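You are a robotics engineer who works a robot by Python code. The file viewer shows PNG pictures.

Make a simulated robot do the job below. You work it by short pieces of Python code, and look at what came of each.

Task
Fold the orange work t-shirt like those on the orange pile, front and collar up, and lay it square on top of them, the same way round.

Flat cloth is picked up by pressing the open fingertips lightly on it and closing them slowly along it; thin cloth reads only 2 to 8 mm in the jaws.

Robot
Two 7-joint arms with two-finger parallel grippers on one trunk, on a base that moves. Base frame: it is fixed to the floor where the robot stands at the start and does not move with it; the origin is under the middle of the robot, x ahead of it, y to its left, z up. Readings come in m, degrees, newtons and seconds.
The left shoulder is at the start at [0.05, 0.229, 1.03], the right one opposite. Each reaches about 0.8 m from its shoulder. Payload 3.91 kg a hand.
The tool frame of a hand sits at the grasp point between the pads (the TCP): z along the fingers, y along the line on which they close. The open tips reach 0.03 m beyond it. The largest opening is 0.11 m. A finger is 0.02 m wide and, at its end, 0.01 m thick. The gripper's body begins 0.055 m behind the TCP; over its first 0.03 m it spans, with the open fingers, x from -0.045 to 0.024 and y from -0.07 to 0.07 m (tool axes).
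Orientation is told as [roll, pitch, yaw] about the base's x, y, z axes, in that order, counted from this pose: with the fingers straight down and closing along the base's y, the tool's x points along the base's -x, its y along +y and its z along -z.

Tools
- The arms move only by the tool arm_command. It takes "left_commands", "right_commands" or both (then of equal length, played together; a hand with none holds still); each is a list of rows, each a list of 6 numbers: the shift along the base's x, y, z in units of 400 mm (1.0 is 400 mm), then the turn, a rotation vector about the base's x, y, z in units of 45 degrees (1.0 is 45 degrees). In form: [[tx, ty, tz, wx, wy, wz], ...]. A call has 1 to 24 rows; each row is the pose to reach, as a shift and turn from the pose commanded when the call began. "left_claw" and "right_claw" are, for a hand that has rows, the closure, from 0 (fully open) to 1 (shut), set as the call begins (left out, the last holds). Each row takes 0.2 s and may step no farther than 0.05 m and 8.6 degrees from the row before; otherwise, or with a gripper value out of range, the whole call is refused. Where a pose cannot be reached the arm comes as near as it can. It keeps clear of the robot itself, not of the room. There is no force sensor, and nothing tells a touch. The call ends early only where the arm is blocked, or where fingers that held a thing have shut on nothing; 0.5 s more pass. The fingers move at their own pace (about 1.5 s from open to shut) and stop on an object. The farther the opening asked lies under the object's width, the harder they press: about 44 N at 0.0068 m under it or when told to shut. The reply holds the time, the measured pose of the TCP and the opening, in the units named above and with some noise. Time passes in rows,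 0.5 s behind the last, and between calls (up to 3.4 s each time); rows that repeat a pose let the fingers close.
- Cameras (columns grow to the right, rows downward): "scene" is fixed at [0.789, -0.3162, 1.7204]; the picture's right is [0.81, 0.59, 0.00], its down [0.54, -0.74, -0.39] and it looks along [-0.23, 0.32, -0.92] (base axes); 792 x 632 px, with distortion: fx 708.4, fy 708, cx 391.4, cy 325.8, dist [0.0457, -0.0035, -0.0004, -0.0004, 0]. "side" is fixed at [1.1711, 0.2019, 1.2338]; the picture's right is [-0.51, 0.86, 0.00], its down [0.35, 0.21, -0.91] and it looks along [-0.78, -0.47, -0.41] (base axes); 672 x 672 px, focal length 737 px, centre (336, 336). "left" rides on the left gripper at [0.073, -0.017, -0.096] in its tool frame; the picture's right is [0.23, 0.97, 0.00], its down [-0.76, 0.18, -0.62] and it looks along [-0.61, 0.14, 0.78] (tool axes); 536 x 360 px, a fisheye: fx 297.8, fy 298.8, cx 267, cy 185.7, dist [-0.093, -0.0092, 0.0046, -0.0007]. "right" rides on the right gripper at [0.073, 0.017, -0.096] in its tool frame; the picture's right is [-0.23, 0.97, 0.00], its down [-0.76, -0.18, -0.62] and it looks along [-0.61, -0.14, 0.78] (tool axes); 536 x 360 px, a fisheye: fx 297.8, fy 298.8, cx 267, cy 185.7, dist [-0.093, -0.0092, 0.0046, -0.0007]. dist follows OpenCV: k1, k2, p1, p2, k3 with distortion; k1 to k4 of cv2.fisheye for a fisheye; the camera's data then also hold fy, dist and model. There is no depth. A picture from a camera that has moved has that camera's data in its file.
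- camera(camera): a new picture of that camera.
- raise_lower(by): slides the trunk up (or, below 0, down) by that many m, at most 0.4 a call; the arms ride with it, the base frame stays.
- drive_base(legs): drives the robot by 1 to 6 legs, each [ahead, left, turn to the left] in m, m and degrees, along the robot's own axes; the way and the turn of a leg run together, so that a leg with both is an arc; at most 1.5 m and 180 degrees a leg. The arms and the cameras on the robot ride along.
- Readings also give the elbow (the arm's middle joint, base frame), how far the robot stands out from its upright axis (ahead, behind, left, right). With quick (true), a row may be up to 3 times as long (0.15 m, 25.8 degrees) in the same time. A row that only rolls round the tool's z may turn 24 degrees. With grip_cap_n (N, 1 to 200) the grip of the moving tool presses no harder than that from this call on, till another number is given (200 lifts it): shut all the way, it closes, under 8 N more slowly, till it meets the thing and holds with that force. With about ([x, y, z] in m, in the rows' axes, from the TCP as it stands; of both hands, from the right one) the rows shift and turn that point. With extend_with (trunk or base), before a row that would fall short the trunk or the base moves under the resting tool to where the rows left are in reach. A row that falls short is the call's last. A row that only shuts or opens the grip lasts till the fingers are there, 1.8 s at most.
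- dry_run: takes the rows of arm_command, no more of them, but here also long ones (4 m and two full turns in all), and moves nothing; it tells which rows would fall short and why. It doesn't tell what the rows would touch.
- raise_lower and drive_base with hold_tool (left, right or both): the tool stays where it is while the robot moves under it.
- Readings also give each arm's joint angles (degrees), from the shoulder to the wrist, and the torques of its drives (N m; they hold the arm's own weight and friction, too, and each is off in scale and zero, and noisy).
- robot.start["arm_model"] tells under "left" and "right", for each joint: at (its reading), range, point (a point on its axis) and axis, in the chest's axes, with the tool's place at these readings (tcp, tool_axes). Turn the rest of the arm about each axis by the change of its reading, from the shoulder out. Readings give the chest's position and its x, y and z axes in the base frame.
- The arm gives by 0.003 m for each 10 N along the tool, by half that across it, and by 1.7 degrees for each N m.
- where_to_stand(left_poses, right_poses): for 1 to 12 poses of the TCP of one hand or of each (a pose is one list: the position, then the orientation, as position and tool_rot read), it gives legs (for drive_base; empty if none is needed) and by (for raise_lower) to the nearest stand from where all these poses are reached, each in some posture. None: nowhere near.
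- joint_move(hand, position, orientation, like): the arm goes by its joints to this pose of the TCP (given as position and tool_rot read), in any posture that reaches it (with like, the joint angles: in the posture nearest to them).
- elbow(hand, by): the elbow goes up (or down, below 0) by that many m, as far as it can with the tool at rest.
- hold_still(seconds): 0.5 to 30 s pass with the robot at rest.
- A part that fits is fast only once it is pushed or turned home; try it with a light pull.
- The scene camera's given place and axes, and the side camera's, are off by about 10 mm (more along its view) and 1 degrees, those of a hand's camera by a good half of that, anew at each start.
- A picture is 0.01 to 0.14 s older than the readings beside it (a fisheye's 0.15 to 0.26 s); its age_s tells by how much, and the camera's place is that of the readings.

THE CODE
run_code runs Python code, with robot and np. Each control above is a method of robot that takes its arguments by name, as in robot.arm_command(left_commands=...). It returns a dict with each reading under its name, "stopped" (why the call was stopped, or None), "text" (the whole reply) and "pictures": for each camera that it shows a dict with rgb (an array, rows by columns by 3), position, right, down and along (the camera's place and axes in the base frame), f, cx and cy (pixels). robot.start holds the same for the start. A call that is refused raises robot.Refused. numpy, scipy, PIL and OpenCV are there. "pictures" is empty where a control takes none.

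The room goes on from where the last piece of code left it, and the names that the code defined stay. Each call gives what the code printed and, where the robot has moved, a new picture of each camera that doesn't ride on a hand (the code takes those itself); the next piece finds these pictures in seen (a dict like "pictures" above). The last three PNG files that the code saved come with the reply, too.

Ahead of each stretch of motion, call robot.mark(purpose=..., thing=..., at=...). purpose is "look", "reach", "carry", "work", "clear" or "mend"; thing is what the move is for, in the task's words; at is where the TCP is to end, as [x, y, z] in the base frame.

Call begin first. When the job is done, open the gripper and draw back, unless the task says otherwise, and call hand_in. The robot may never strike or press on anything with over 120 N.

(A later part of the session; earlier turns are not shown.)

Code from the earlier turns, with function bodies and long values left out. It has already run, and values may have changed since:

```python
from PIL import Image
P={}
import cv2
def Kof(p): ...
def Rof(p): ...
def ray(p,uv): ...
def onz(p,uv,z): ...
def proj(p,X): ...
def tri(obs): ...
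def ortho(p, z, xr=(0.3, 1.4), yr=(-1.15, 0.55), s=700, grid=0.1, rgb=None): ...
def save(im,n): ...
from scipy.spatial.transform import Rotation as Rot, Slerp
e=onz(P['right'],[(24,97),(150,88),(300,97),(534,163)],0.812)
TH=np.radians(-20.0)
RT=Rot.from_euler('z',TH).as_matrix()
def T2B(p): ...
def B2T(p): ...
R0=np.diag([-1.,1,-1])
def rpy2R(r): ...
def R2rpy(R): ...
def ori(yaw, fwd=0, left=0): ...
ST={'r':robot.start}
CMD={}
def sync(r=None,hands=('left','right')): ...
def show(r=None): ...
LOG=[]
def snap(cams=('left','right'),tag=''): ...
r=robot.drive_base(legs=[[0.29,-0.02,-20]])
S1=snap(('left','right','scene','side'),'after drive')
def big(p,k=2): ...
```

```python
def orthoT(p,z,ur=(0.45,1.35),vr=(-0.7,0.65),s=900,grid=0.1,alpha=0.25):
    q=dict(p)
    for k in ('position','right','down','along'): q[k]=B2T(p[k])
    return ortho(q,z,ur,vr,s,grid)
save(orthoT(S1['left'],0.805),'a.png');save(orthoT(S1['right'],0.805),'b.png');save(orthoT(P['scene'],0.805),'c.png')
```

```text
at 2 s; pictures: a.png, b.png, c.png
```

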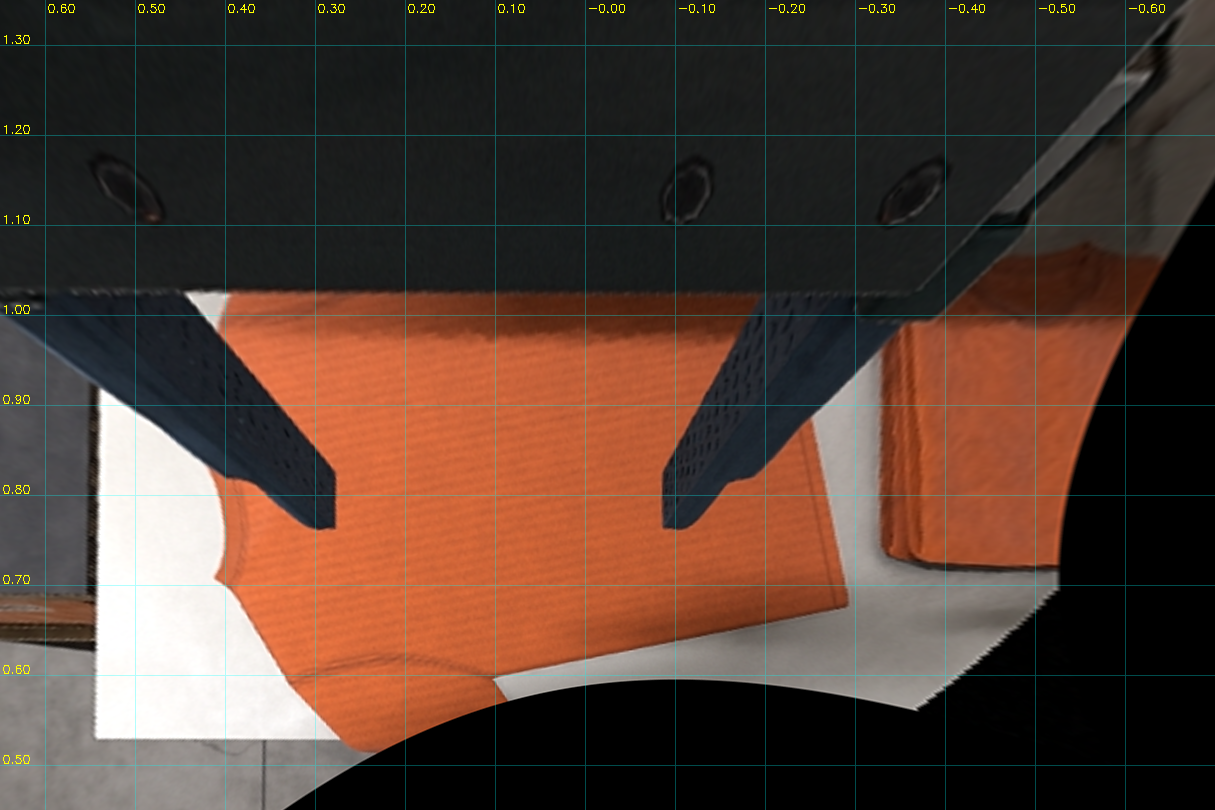

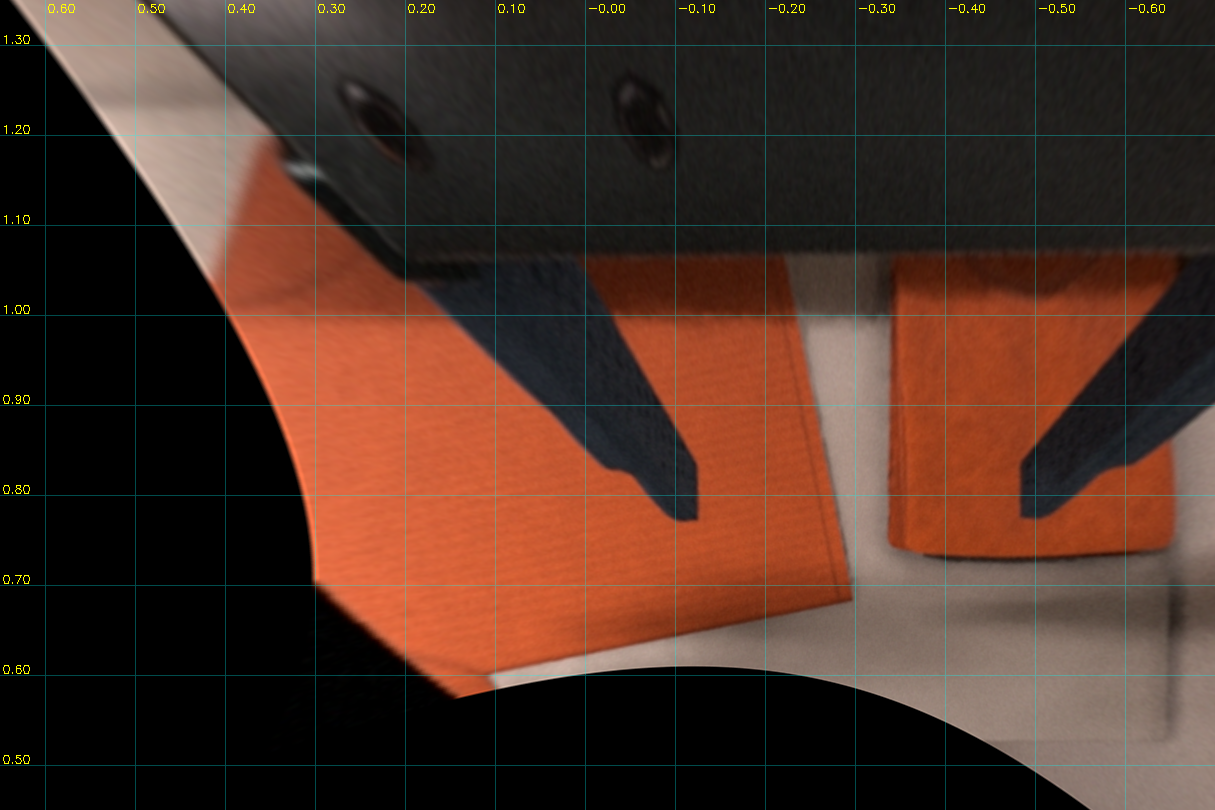

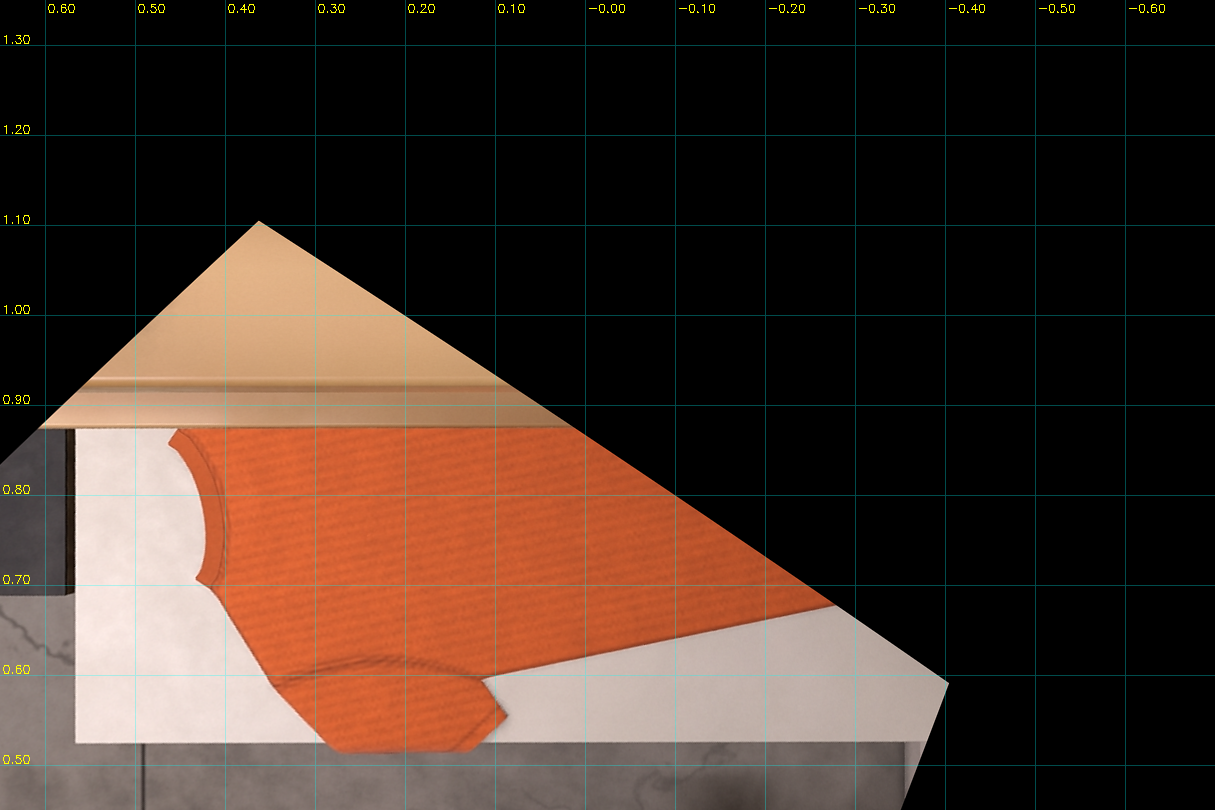

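```python
from scipy.interpolate import PchipInterpolator, CubicSpline
from scipy.spatial.transform import RotationSpline
def path(h,wps,n,ease=True,start=None):
    # wps: list of (posT, R_base); smooth path from the commanded pose, n rows
    p0,Rs=start or CMD[h]
    Ps=np.array([p0]+[T2B(w[0]) for w in wps]); Rr=Rot.from_matrix([Rs]+[w[1] for w in wps])
    d=np.linalg.norm(np.diff(Ps,axis=0),axis=1)/0.05; a=np.degrees((Rr[1:]*Rr[:-1].inv()).magnitude())/8.6
    s=np.r_[0,np.cumsum(np.maximum(np.maximum(d,a),1e-3))]; s/=s[-1]
    t=np.arange(1,n+1)/n
    if ease: t=0.5*t+0.5*(0.5-0.5*np.cos(np.pi*t))
    t=np.clip(t,0,1)
    Q=PchipInterpolator(s,Ps)(t) if len(s)>2 else Ps[0]+t[:,None]*(Ps[1]-Ps[0])
    RR=Slerp(s,Rr)(t).as_matrix()
    return list(zip(Q,RR))
def rows(h,poses):
    p0,Rs=CMD[h]
    return [[*((p-p0)/0.4).tolist(),*(np.degrees(Rot.from_matrix(R@Rs.T).as_rotvec())/45).tolist()] for p,R in poses]
def steps(h,poses):
    L=[CMD[h]]+list(poses)
    return max(np.linalg.norm(a[0]-b[0]) for a,b in zip(L,L[1:])), max(np.degrees(Rot.from_matrix(a[1]@b[1].T).magnitude()) for a,b in zip(L,L[1:]))
def go(left=None,right=None,lc=None,rc=None,dry=False,quiet=False,**kw):
    a={}
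    if left is not None: a['left_commands']=rows('left',left)
    if right is not None: a['right_commands']=rows('right',right)
    if dry:
        for h,L in (('left',left),('right',right)):
            if L is not None: print(h,'max step',steps(h,L))
        t=robot.dry_run(**a)['text'];print(t);return t
    if lc is not None: a['left_claw']=float(lc)
    if rc is not None: a['right_claw']=float(rc)
    r=robot.arm_command(**a,**kw); ST['r']=r
    if left is not None: CMD['left']=left[-1]
    if right is not None: CMD['right']=right[-1]
    if not quiet or r['stopped']: show()
    if r['stopped']: print(r['text'])
    return r
L=path('left',[((0.72,0.22,1.10),ori(0,35))],7)
R=path('right',[((0.76,-0.38,1.02),ori(0,12))],7)
t=go(L,R,dry=True)
robot.mark(purpose='look',thing='orange pile and the far side of the orange work t-shirt',at=T2B((0.76,-0.38,1.02)).tolist())
r=go(L,R)
S2=snap(('left','right','scene','side'),'look')
save(big(S2['left'],2.5),'a.png');save(big(S2['right'],2.5),'b.png')
print(r['text'])
```

```text
left max step (np.float64(0.030501200192974063), np.float64(6.4674885074593815))
right max step (np.float64(0.030069637597573234), np.float64(2.1213580949375936))
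every row is in reach
t 4.1 stopped None base [0.2847, -0.0704, -19.7] T [0.2916 0.0312] chest [0.2857, -0.0703, 1.0298] out [0.5, 0.3, 0.52, 0.55]
left T [0.7201 0.22   1.1   ] rpyT [ -0.2 -35.   -0. ] gap 0.11 elbT [0.4694 0.4818 1.207 ] 
   q [145.9, 48.8, -109.0, 117.0, -79.0, 81.1, -115.1] tau [7.79, -3.85, 4.9, -3.64, -0.45, -0.27, -0.06] 
   err [0.0001 0.     0.    ]
right T [ 0.7603 -0.3806  1.02  ] rpyT [  0.1 -11.9  -0.2] gap 0.11 elbT [ 0.4287 -0.4493  1.19  ] 
   q [-22.6, 123.8, 28.6, 91.1, -62.4, 79.6, -163.1] tau [10.56, 7.74, 5.16, -2.96, 0.02, 0.0, 0.0] 
   err [ 0.0003 -0.0006  0.    ]
time_s: 4.1
left_position: [0.7519, -0.0395, 1.1]
left_tool_rot: [-0.2, -35.0, -20.0]
left_finger_gap: 0.11
left_joint angles: [145.9, 48.8, -109.0, 117.0, -79.0, 81.1, -115.1]
left_joint torques: [7.79, -3.85, 4.9, -3.64, -0.45, -0.27, -0.06]
left_elbow: [0.6059, 0.2922, 1.207]
right_position: [0.5843, -0.6177, 1.02]
right_tool_rot: [0.1, -11.9, -20.2]
right_finger_gap: 0.11
right_joint angles: [-22.6, 123.8, 28.6, 91.1, -62.4, 79.6, -163.1]
right_joint torques: [10.56, 7.74, 5.16, -2.96, 0.02, 0.0, 0.0]
right_elbow: [0.2492, -0.5688, 1.19]
left joints allow a turn about the tool's z of: [50.0, -290.0]
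right joints allow a turn about the tool's z of: [350.0, -10.0]
trunk travel left (down, up): [-0.25, 0.253]
robot x, y, heading: [0.2847, -0.0704, -19.7]
stands out: [0.5, 0.3, 0.52, 0.55]
chest position: [0.2857, -0.0703, 1.0298]
chest axes: [[0.9402, -0.3407, 0.0001], [0.3407, 0.9402, 0.0], [-0.0001, 0.0, 1.0]]
at 4 s; pictures: scene, side, a.png, b.png
```

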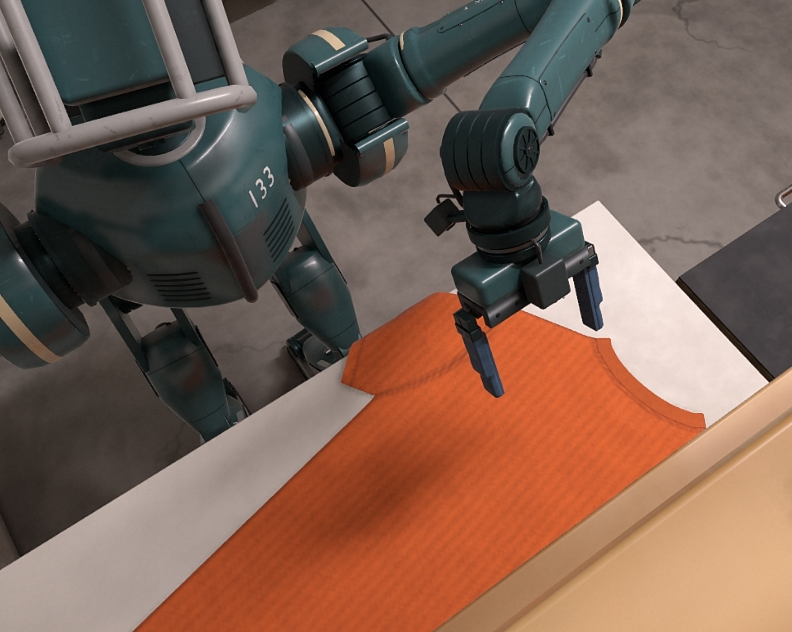

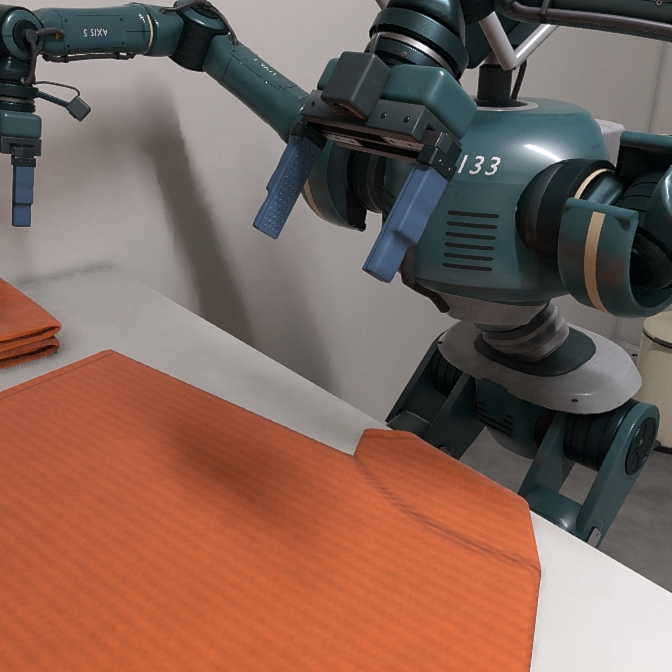

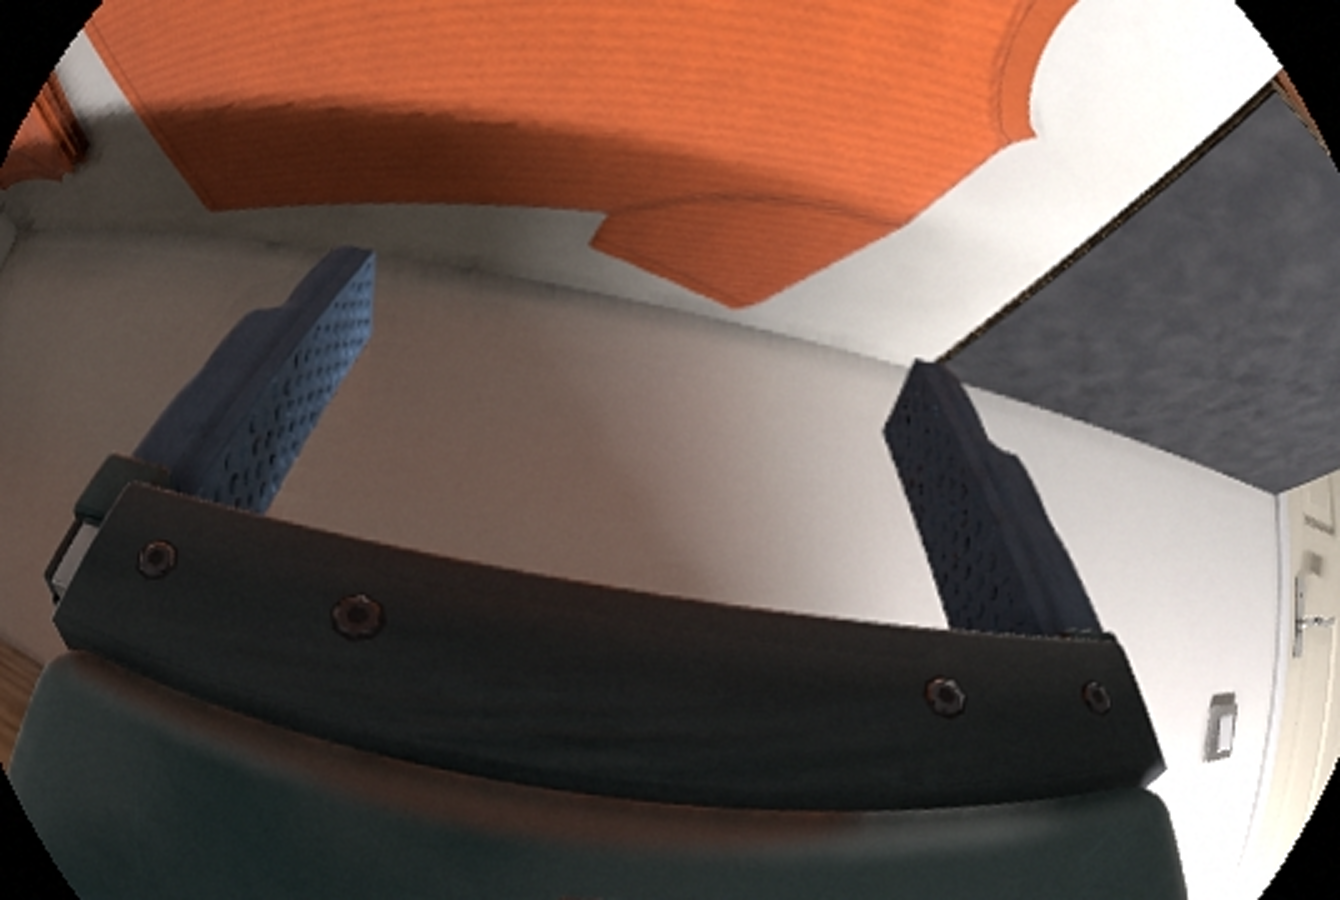

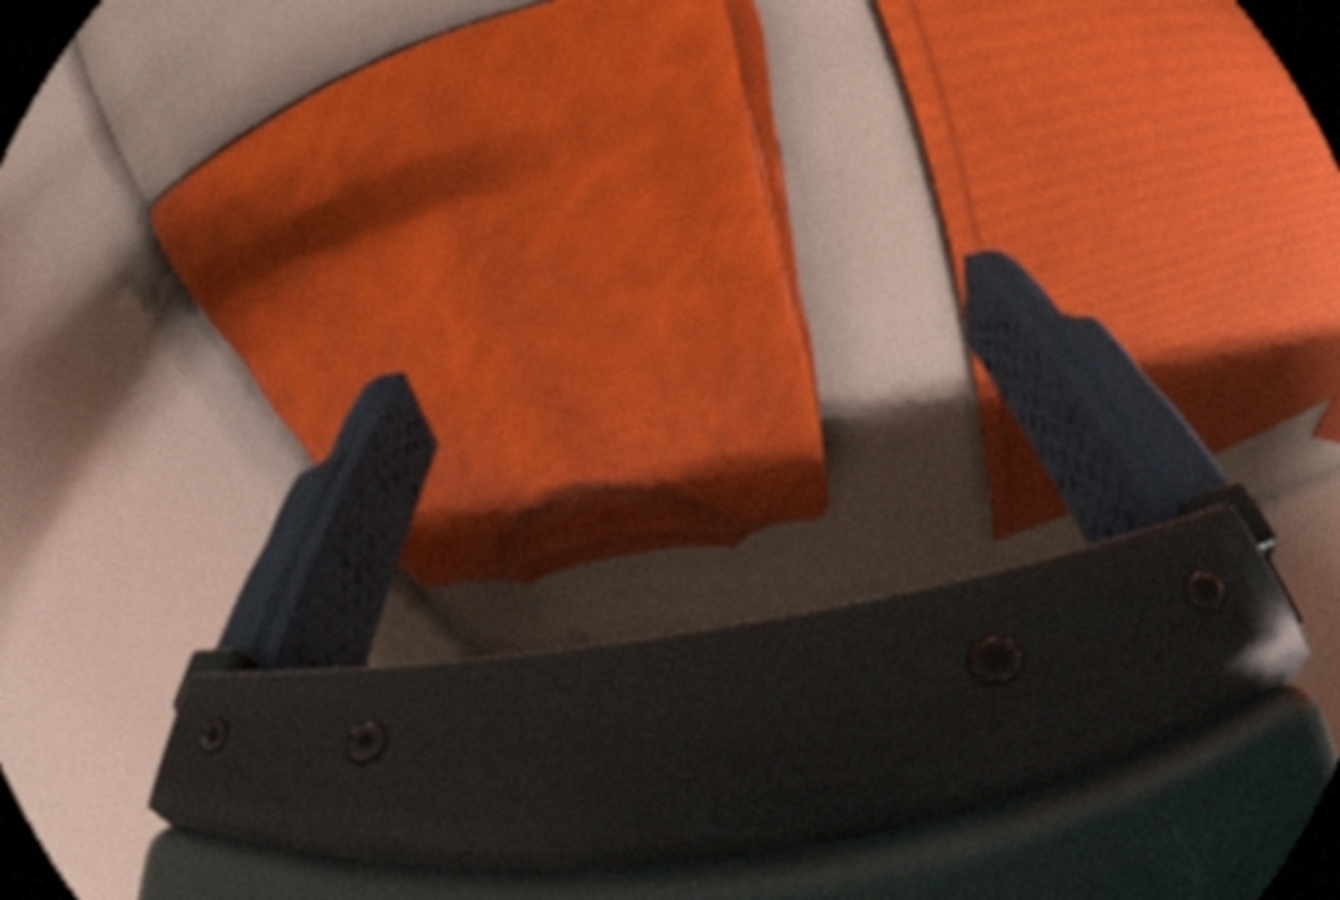

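```python
from scipy.optimize import least_squares
def px(p,k): return ((p[0]+0.5)/k-0.5,(p[1]+0.5)/k-0.5)
views={'scene':('scene',P['scene'],2,dict(B=(749,790),C=(681,767),D=(1019,610),E=(1220,676),F=(1408,828),TL=(1197,401))),
'side':('side',P['side'],2,dict(A=(222,699),B=(708,910),C=(729,859),D=(1082,1141))),
'l0':('left',P['left'],2,dict(A=(27,231),B=(311,322),C=(301,274),D=(526,421),TL=(722,462))),
'l1':('left',S1['left'],2,dict(A=(117,100),B=(587,36),D=(852,130),E=(872,272),TL=(1008,170))),
'r1':('right',S1['right'],2,dict(A=(523,129),B=(970,19))),
'r0':('right',P['right'],2,dict(A=(352,356),TL=(1068,326))),
'l2':('left',S2['left'],2.5,dict(K=(211,211),J=(606,213),I=(589,244),H=(735,309),G=(907,225),F=(1037,136))),
'r2':('right',S2['right'],2.5,dict(K=(995,538),J=(1328,402),I=(1313,435)))}
def corr(p,c):
    R=Rof(p); q=dict(p); q['position']=np.array(p['position'])+c[:3]@R
    R2=Rot.from_rotvec(c[3:]).as_matrix()@R
    q['right'],q['down'],q['along']=R2; return q
def tip(r,h,s,dz=0.03,dx=0,dy=None):
    R=rpy2R(r[h+'_tool_rot']); g=r[h+'_finger_gap']
    return np.array(r[h+'_position'])+R@np.array([dx,s*(g/2+0.005) if dy is None else dy,dz])
# zoom on fingertips in the fixed cameras
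tiles=[]
for tag,r,o in LOG:
    for c in ('scene','side'):
        for h in ('left','right'):
            for s in (-1,1):
                u=proj(o[c],tip(r,h,s))[0]; H,W=o[c]['rgb'].shape[:2]
                if 5<u[0]<W-5 and 5<u[1]<H-5:
                    M=np.array([[4,0,120-4*u[0]],[0,4,120-4*u[1]]]); t=cv2.warpAffine(o[c]['rgb'],M,(240,240),flags=cv2.INTER_CUBIC)
                    t=np.clip(t.astype(float)*1.5,0,255).astype(np.uint8)
                    cv2.drawMarker(t,(120,120),(0,255,0),0,10);cv2.putText(t,f'{len(tiles)} {tag[:5]} {c} {h} {s}',(2,12),0,0.45,(255,255,0),1);tiles.append((t,tag,c,h,s,u,r,o))
while len(tiles)%5: tiles.append((np.zeros((240,240,3),np.uint8),))
save(np.vstack([np.hstack([t[0] for t in tiles[i:i+5]]) for i in range(0,len(tiles),5)]),'a.png')
d=ray(S2['left'],[px((2,636),2.5),px((42,666),2.5)]);o=B2T(S2['left']['position']);d=B2T(d)
print(o,d,[o+x*(1.23-o[0])/x[0] for x in d])
save(np.clip(cv2.resize(S2['left']['rgb'][200:340,0:100],None,fx=6,fy=6,interpolation=cv2.INTER_CUBIC)*2.0,0,255).astype(np.uint8),'b.png')
```

```text
[0.6048 0.2044 1.1354] [[ 0.6963 -0.6994  0.1614]
 [ 0.7449 -0.6429  0.1785]] [array([ 1.23  , -0.4237,  1.2803]), array([ 1.23  , -0.3353,  1.2852])]
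at 4 s; pictures: a.png, b.png
```

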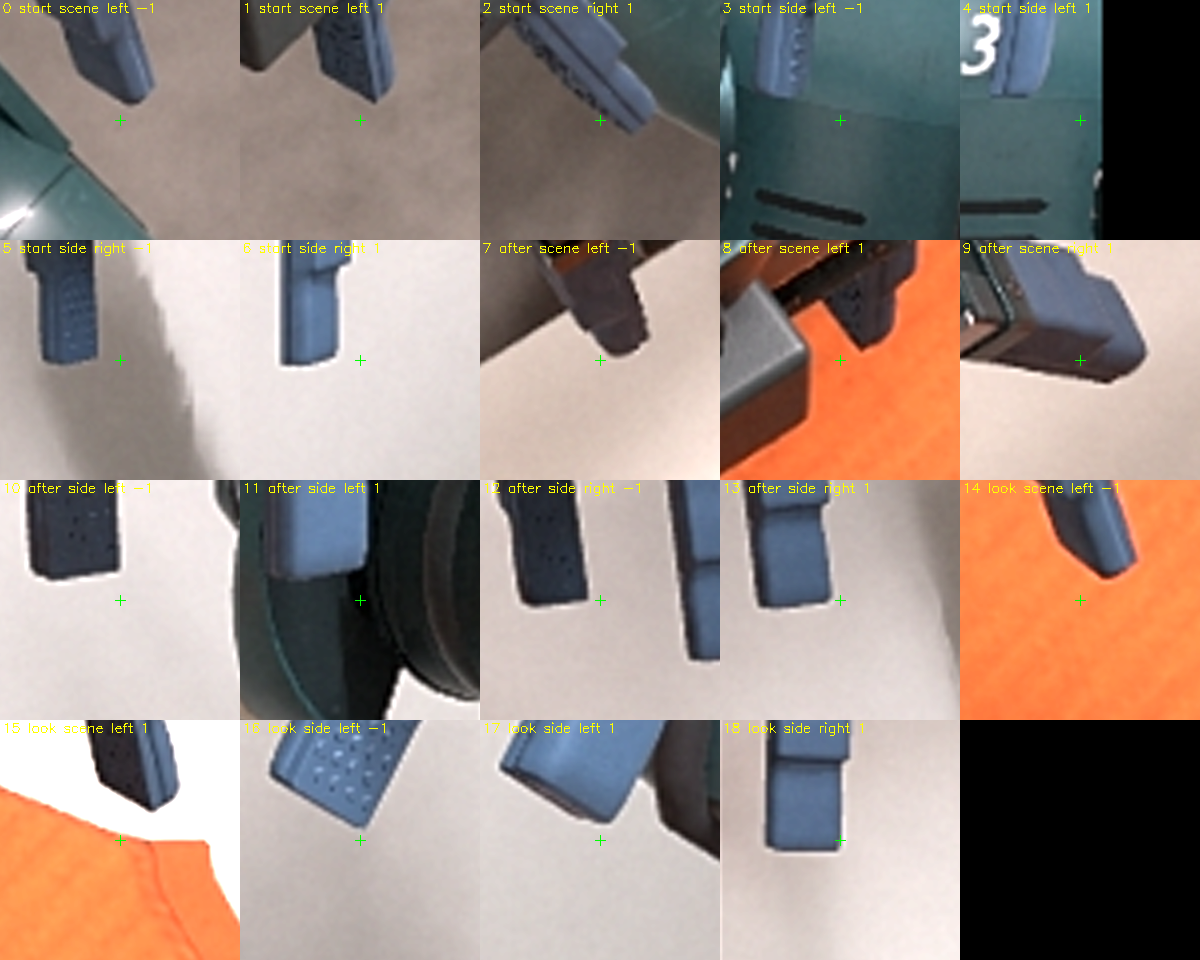

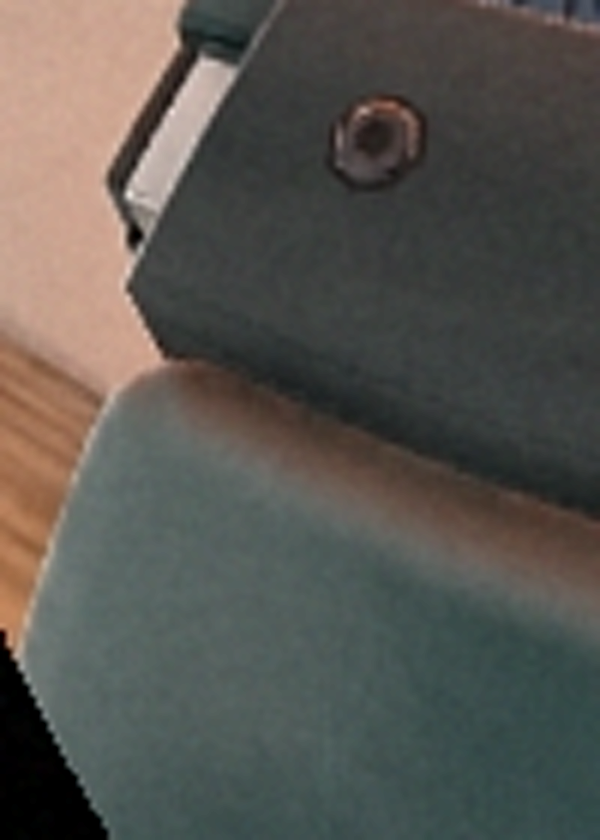

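```python
picks={0:(131,90),1:(131,88),3:(61,95),4:(56,94),5:(70,122),6:(68,124),10:(75,94),11:(78,93),12:(75,122),13:(76,124),14:(150,80),15:(148,70),16:(80,80),17:(76,78),18:(83,128)}
tipobs=[]
for i,q in picks.items():
    t,tag,c,h,s,u,r,o=tiles[i]; tipobs.append((c,o[c],tip(r,h,s),u+(np.array(q)-120)/4))
names=sorted({k for v in views.values() for k in v[3]}); cams=['scene','side','left','right']
x0=[]
for n in names:
    for v in views.values():
        if n in v[3]: x0+=list(onz(v[1],px(v[3][n],v[2]),0.805)[0][:2]);break
nv=len(views)
x0=np.r_[x0,0.805,np.zeros(24),np.zeros(6*nv)]
def unpack(x):
    n=len(names); z=x[2*n]; pts={k:np.r_[x[2*i:2*i+2],z] for i,k in enumerate(names)}
    cc={c:x[2*n+1+6*i:2*n+7+6*i] for i,c in enumerate(cams)}
    return pts,z,cc,x[2*n+25:].reshape(nv,6)
def res(x):
    pts,z,cc,vv=unpack(x); o=[]
    for j,(c,p,k,ob) in enumerate(views.values()):
        q=corr(p,cc[c]+(vv[j] if c in('left','right') else 0))
        for n,uv in ob.items(): o+=list((proj(q,pts[n])[0]-px(uv,k))/0.7)
    for c,p,X,uv in tipobs: o+=list((proj(corr(p,cc[c]),X)[0]-uv)/3.0)
    for c in cams:
        f=1 if c in('scene','side') else 0.55
        o+=list(cc[c]/np.r_[0.007,0.007,0.012,[0.012]*3]/f)
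    o+=list((vv/np.r_[[0.002]*3,[0.003]*3]).ravel())
    return np.array(o)
sol=least_squares(res,x0); pts,ZT,CC,vv=unpack(sol.x)
cov=np.linalg.inv(sol.jac.T@sol.jac)
print('z',ZT,np.sqrt(cov[2*len(names),2*len(names)]),'cost',sol.cost)
for c in cams: print(c,CC[c][:3],np.degrees(CC[c][3:]))
PT={k:B2T(v) for k,v in pts.items()}
for k in names: print(k,PT[k])
def cam(o,c): return corr(o[c],CC[c])
# shirt frame
e_len=(PT['B']-PT['A'])+(PT['J']-PT['K']); e_len/=np.linalg.norm(e_len); e_w=np.array([e_len[1],-e_len[0],0])
print('angle',np.degrees(np.arctan2(e_len[0],e_len[1])))
O=(PT['A']+PT['K'])/2
for k in names: print(k,round((PT[k]-O)@e_w,4),round((PT[k]-O)@e_len,4))
save(orthoT(cam(S2,'left'),ZT),'a.png')
def gam(im,g=0.6): return (255*(im/255.)**g).astype(np.uint8)
save(np.hstack([gam(orthoT(cam(S2,'right'),0.85,ur=(0.65,1.15),vr=(-0.68,-0.28),s=1600,grid=0.05)),gam(orthoT(cam(S1,'right'),0.85,ur=(0.65,1.15),vr=(-0.68,-0.28),s=1600,grid=0.05))]),'b.png')
save(cv2.resize(S2['side']['rgb'][260:390,0:130],None,fx=7,fy=7,interpolation=cv2.INTER_CUBIC),'c.png')
```

```text
z 0.8012662493836974 0.0019412556947170537 cost 24.0550508061645
scene [-0.0038  0.0063  0.0017] [ 0.2136  0.0937 -0.2778]
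side [ 0.0013  0.0073 -0.0028] [-0.1878 -0.6974 -0.3478]
left [ 0.0013  0.0041 -0.0051] [0.4284 0.0879 0.1338]
right [-0.0032 -0.0019  0.0032] [-0.3971  0.1284 -0.1299]
A [ 0.6831 -0.2998  0.8013]
B [0.5995 0.1062 0.8013]
C [0.5583 0.0773 0.8013]
D [0.5951 0.3373 0.8013]
E [0.7126 0.4224 0.8013]
F [0.8639 0.4524 0.8013]
G [1.0058 0.4207 0.8013]
H [1.2001 0.3369 0.8013]
I [1.1398 0.1927 0.8013]
J [1.0918 0.2004 0.8013]
K [ 1.1643 -0.2052  0.8013]
TL [0.5317 0.5553 0.8013]
angle -10.897001945610926
A -0.2452 -0.001
B -0.2506 0.4135
C -0.2965 0.3929
D -0.2113 0.6412
E -0.0797 0.7026
F 0.0745 0.7034
G 0.2079 0.6455
H 0.3828 0.5265
I 0.2963 0.3963
J 0.2506 0.4129
K 0.2452 0.001
TL -0.2323 0.8673
at 4 s; pictures: a.png, b.png, c.png
```

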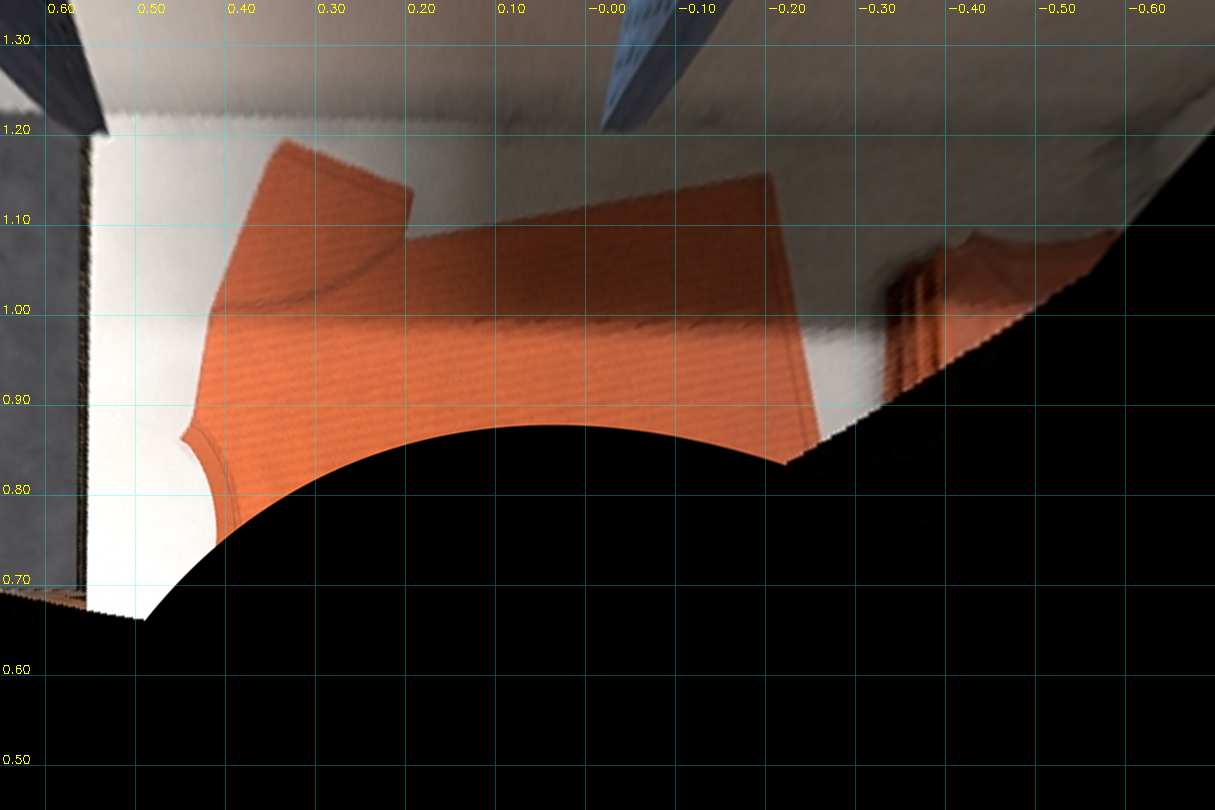

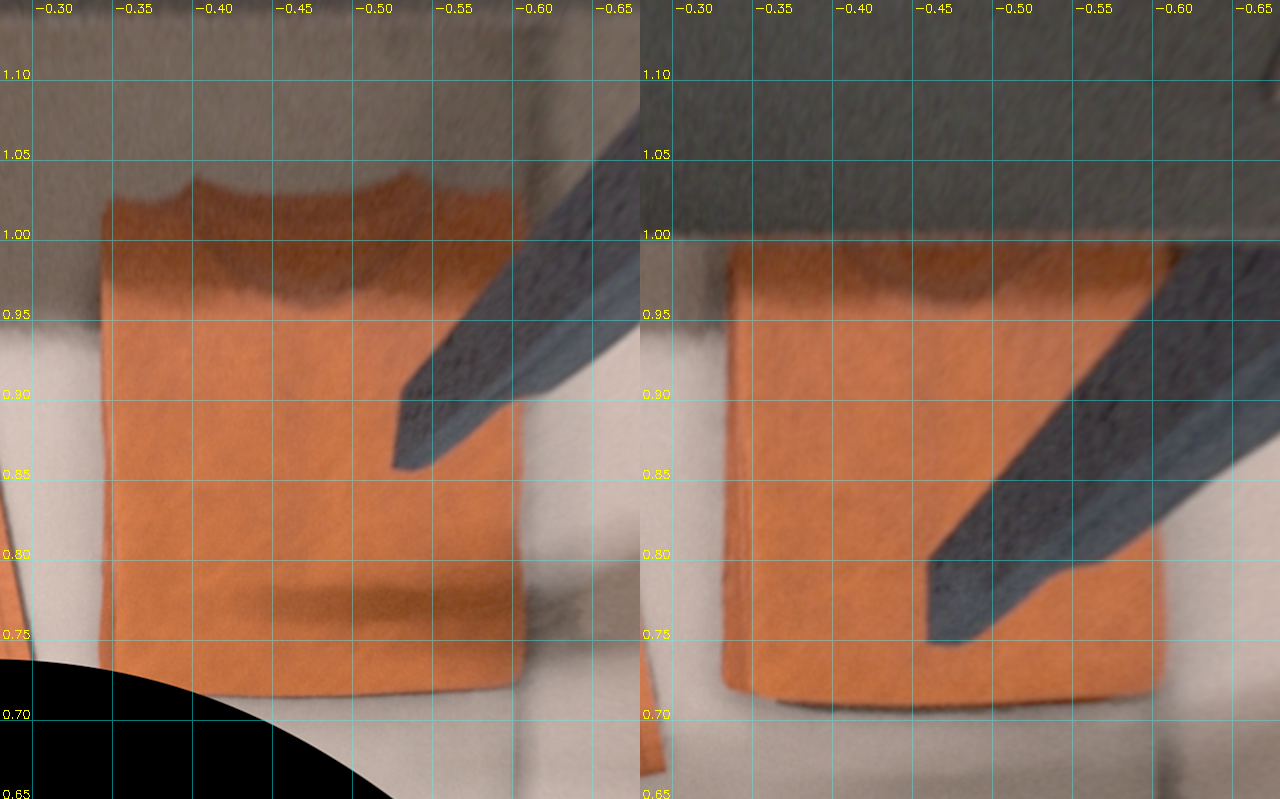

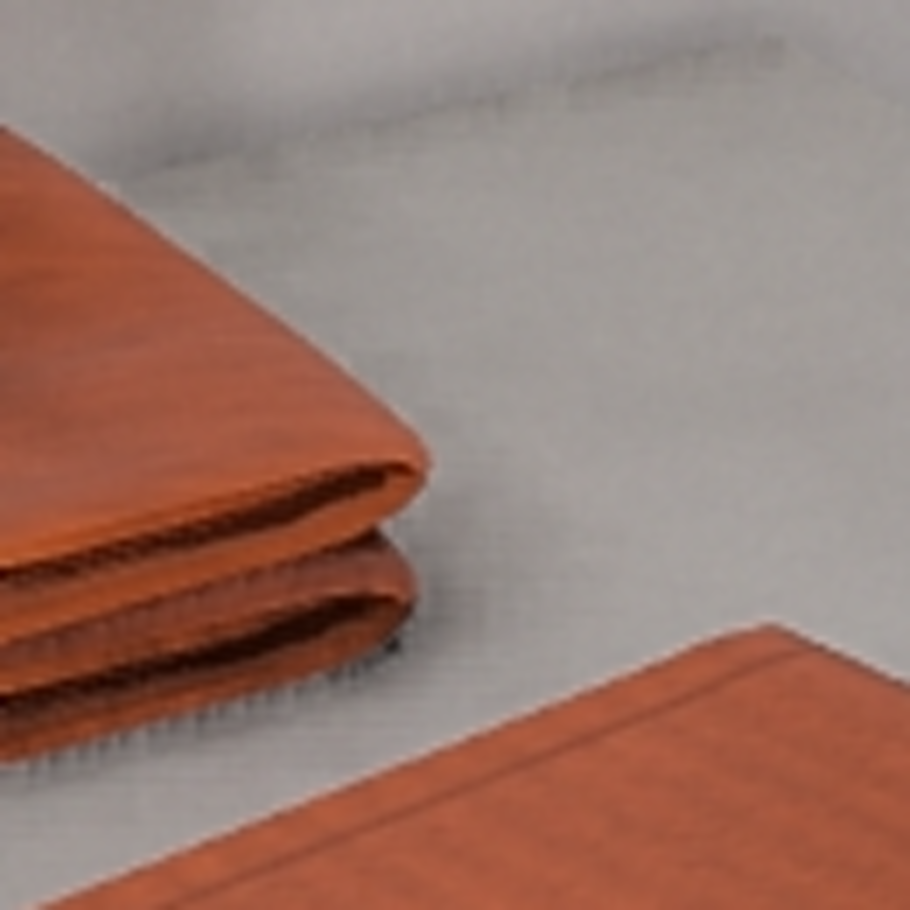

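```python
def SH(w,l,z): 
    p=O+w*e_w+l*e_len; return np.array([p[0],p[1],z])
YS=10.9
gL=SH(-0.270,0.50,0.862); gR=SH(-0.213,0.032,0.862); print(gL,gR)
L=path('left',[(gL+[0.03,0,0.07],ori(YS+70,6)),(gL,ori(YS+90))],17)
R=path('right',[(gR+[0.01,-0.015,0.05],ori(YS-72,2)),(gR,ori(YS-90))],17)
t=go(L,R,dry=True)
if 'every row' in t:
    robot.mark(purpose='reach',thing='orange work t-shirt (near sleeve and near hem corner)',at=T2B(gR-[0,0,0.03]).tolist())
    r=go(L,R,lc=1-0.042/0.11,rc=1-0.042/0.11)
    S3=snap(('left','right','scene','side'),'pregrasp1')
    save(np.vstack([big(S3['left']),big(S3['right'])]),'a.png')
```

```text
[0.5641 0.1875 0.862 ] [ 0.7085 -0.2613  0.862 ]
left max step (np.float64(0.022359120903878687), np.float64(8.005151603146118))
right max step (np.float64(0.015469151663226557), np.float64(6.039495906067739))
every row is in reach
t 7.9 stopped None base [0.2847, -0.0704, -19.7] T [0.2916 0.0312] chest [0.2857, -0.0704, 1.0297] out [0.47, 0.3, 0.49, 0.52]
left T [0.5641 0.1873 0.8616] rpyT [  0.   0. 101.] gap 0.0418 elbT [0.5286 0.4541 1.186 ] 
   q [132.7, 41.4, -127.9, 142.4, -74.8, 62.4, 7.6] tau [8.33, -2.41, 3.88, -1.01, 0.02, -0.12, -0.07] 
   err [-0.     -0.0002 -0.0004]
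right T [ 0.7085 -0.2612  0.8615] rpyT [ -0.1  -0.1 -79.3] gap 0.0418 elbT [ 0.4922 -0.4168  1.191 ] 
   q [-38.2, 133.2, 26.0, 112.6, -64.3, 60.8, -60.9] tau [11.63, 4.34, 4.45, -1.77, 0.23, 0.04, -0.02] 
   err [-0.      0.0001 -0.0005]
at 8 s; pictures: scene, side, a.png
```

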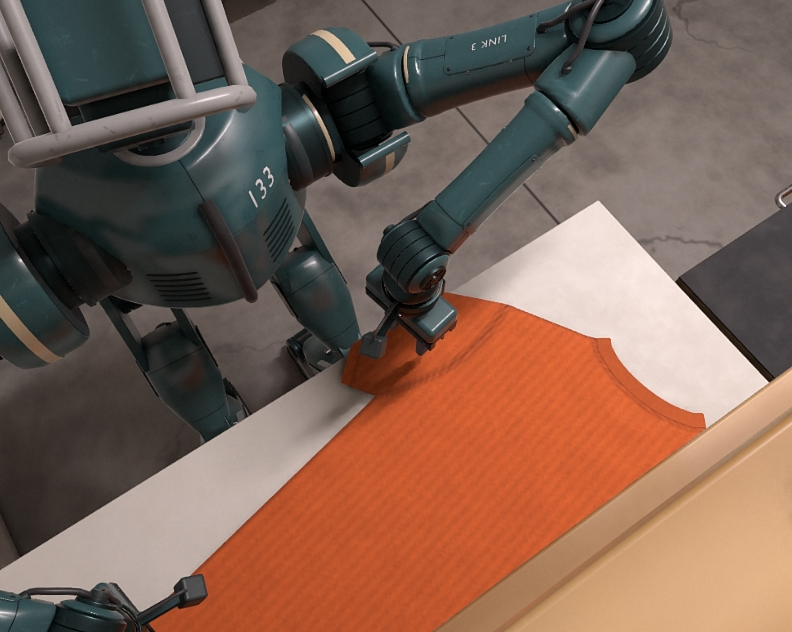

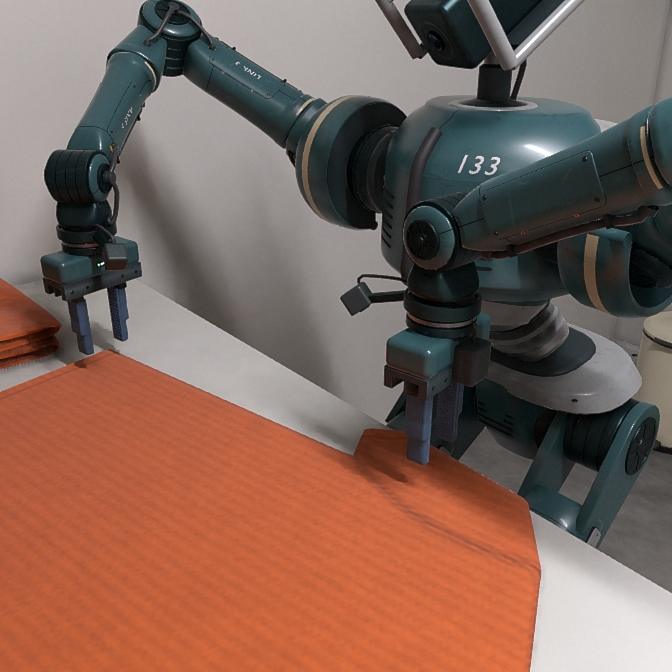

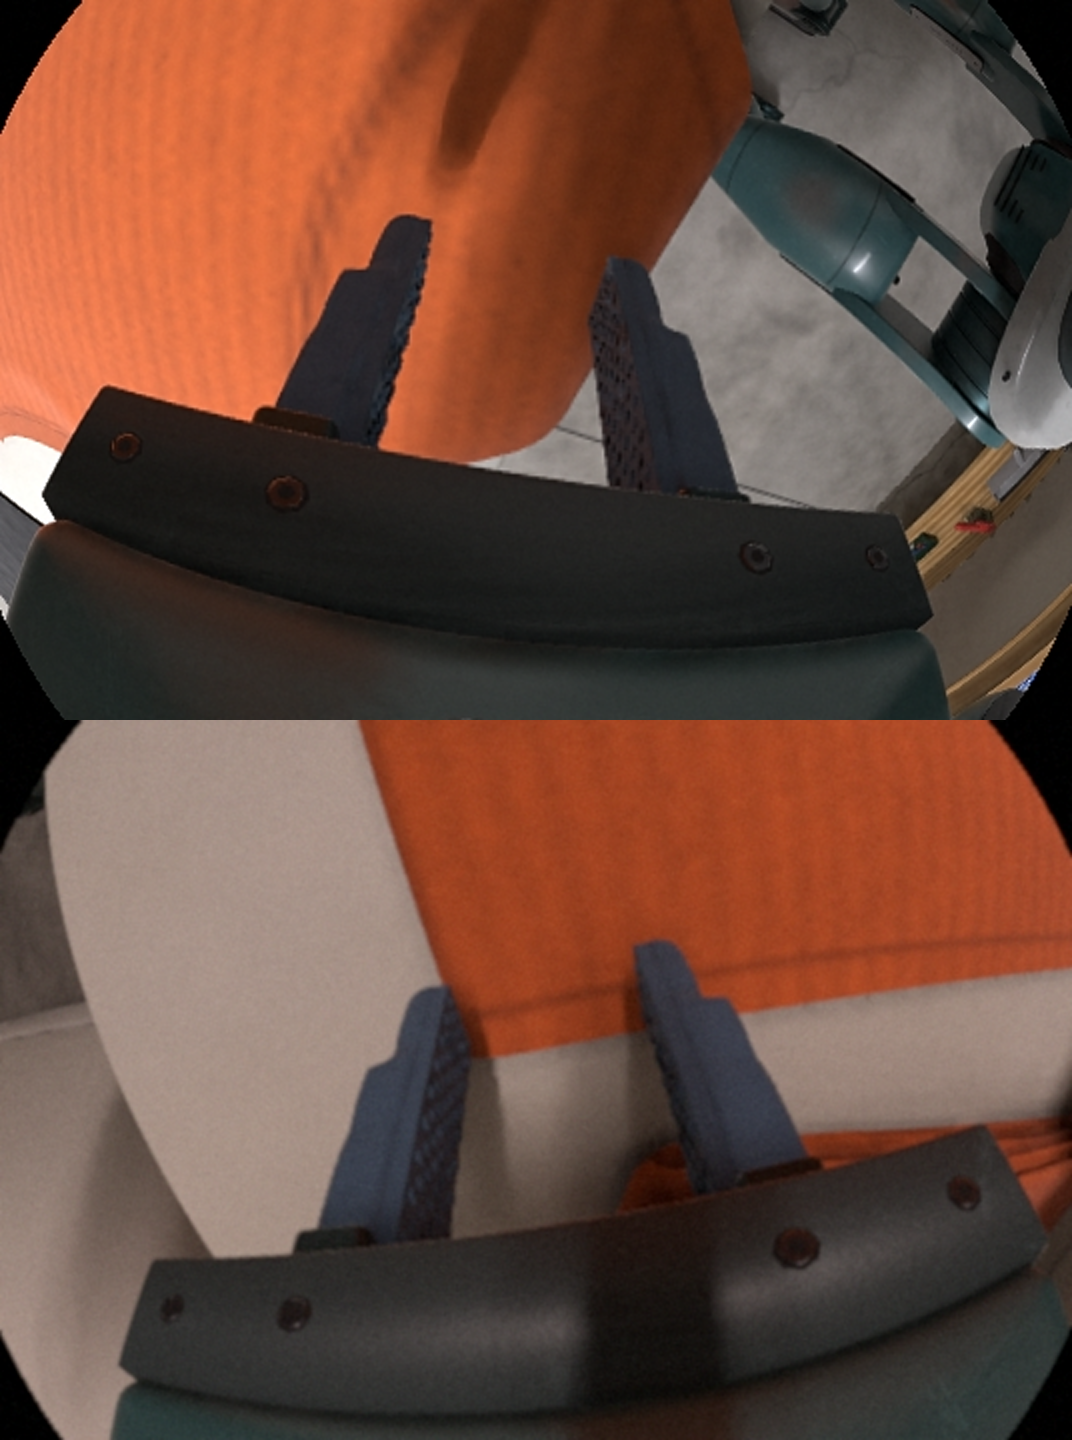

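```python
def foot(r,h,z=None):
    R=rpy2R(r[h+'_tool_rot']); g=r[h+'_finger_gap']; out=[]
    for s in (-1,1):
        q=np.array([np.array(r[h+'_position'])+R@np.array([a,s*b,0.03]) for a,b in [(-.01,g/2),(.01,g/2),(.01,g/2+.01),(-.01,g/2+.01)]])
        if z is not None: q[:,2]=z
        out.append(q)
    return out
def overlay(o,r,c,hs,z,k=2):
    im=big(o[c],k).copy(); p=cam(o,c)
    for h in hs:
        for zz,col in ((None,(0,255,0)),(z,(0,255,255))):
            for q in foot(r,h,zz):
                u=(proj(p,q)+0.5)*k-0.5; cv2.polylines(im,[np.round(u).astype(np.int32)],True,col,1)
    return im
r=ST['r']
a=overlay(S3,r,'left',['left'],0.802);b=overlay(S3,r,'right',['right'],0.802)
u=(proj(cam(S3,'left'),T2B([[0.531,v,0.80] for v in np.linspace(0.1,0.4,20)]))+0.5)*2-0.5;cv2.polylines(a,[u.astype(np.int32)],False,(255,255,255),1)
u=(proj(cam(S3,'right'),T2B([SH(-0.245,0.1,ZT),SH(-0.245,0.05,ZT),SH(-0.245,0.0,ZT),SH(-0.2,0.0,ZT),SH(-0.15,0.0,ZT)]))+0.5)*2-0.5;cv2.polylines(b,[u.astype(np.int32)],False,(255,255,255),1)
save(np.vstack([a[:520],b[:520]]),'a.png')
save(overlay(S3,r,'side',['left','right'],0.802,3)[800:1600,100:1600],'b.png')
```

```text
at 8 s; pictures: a.png, b.png
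```

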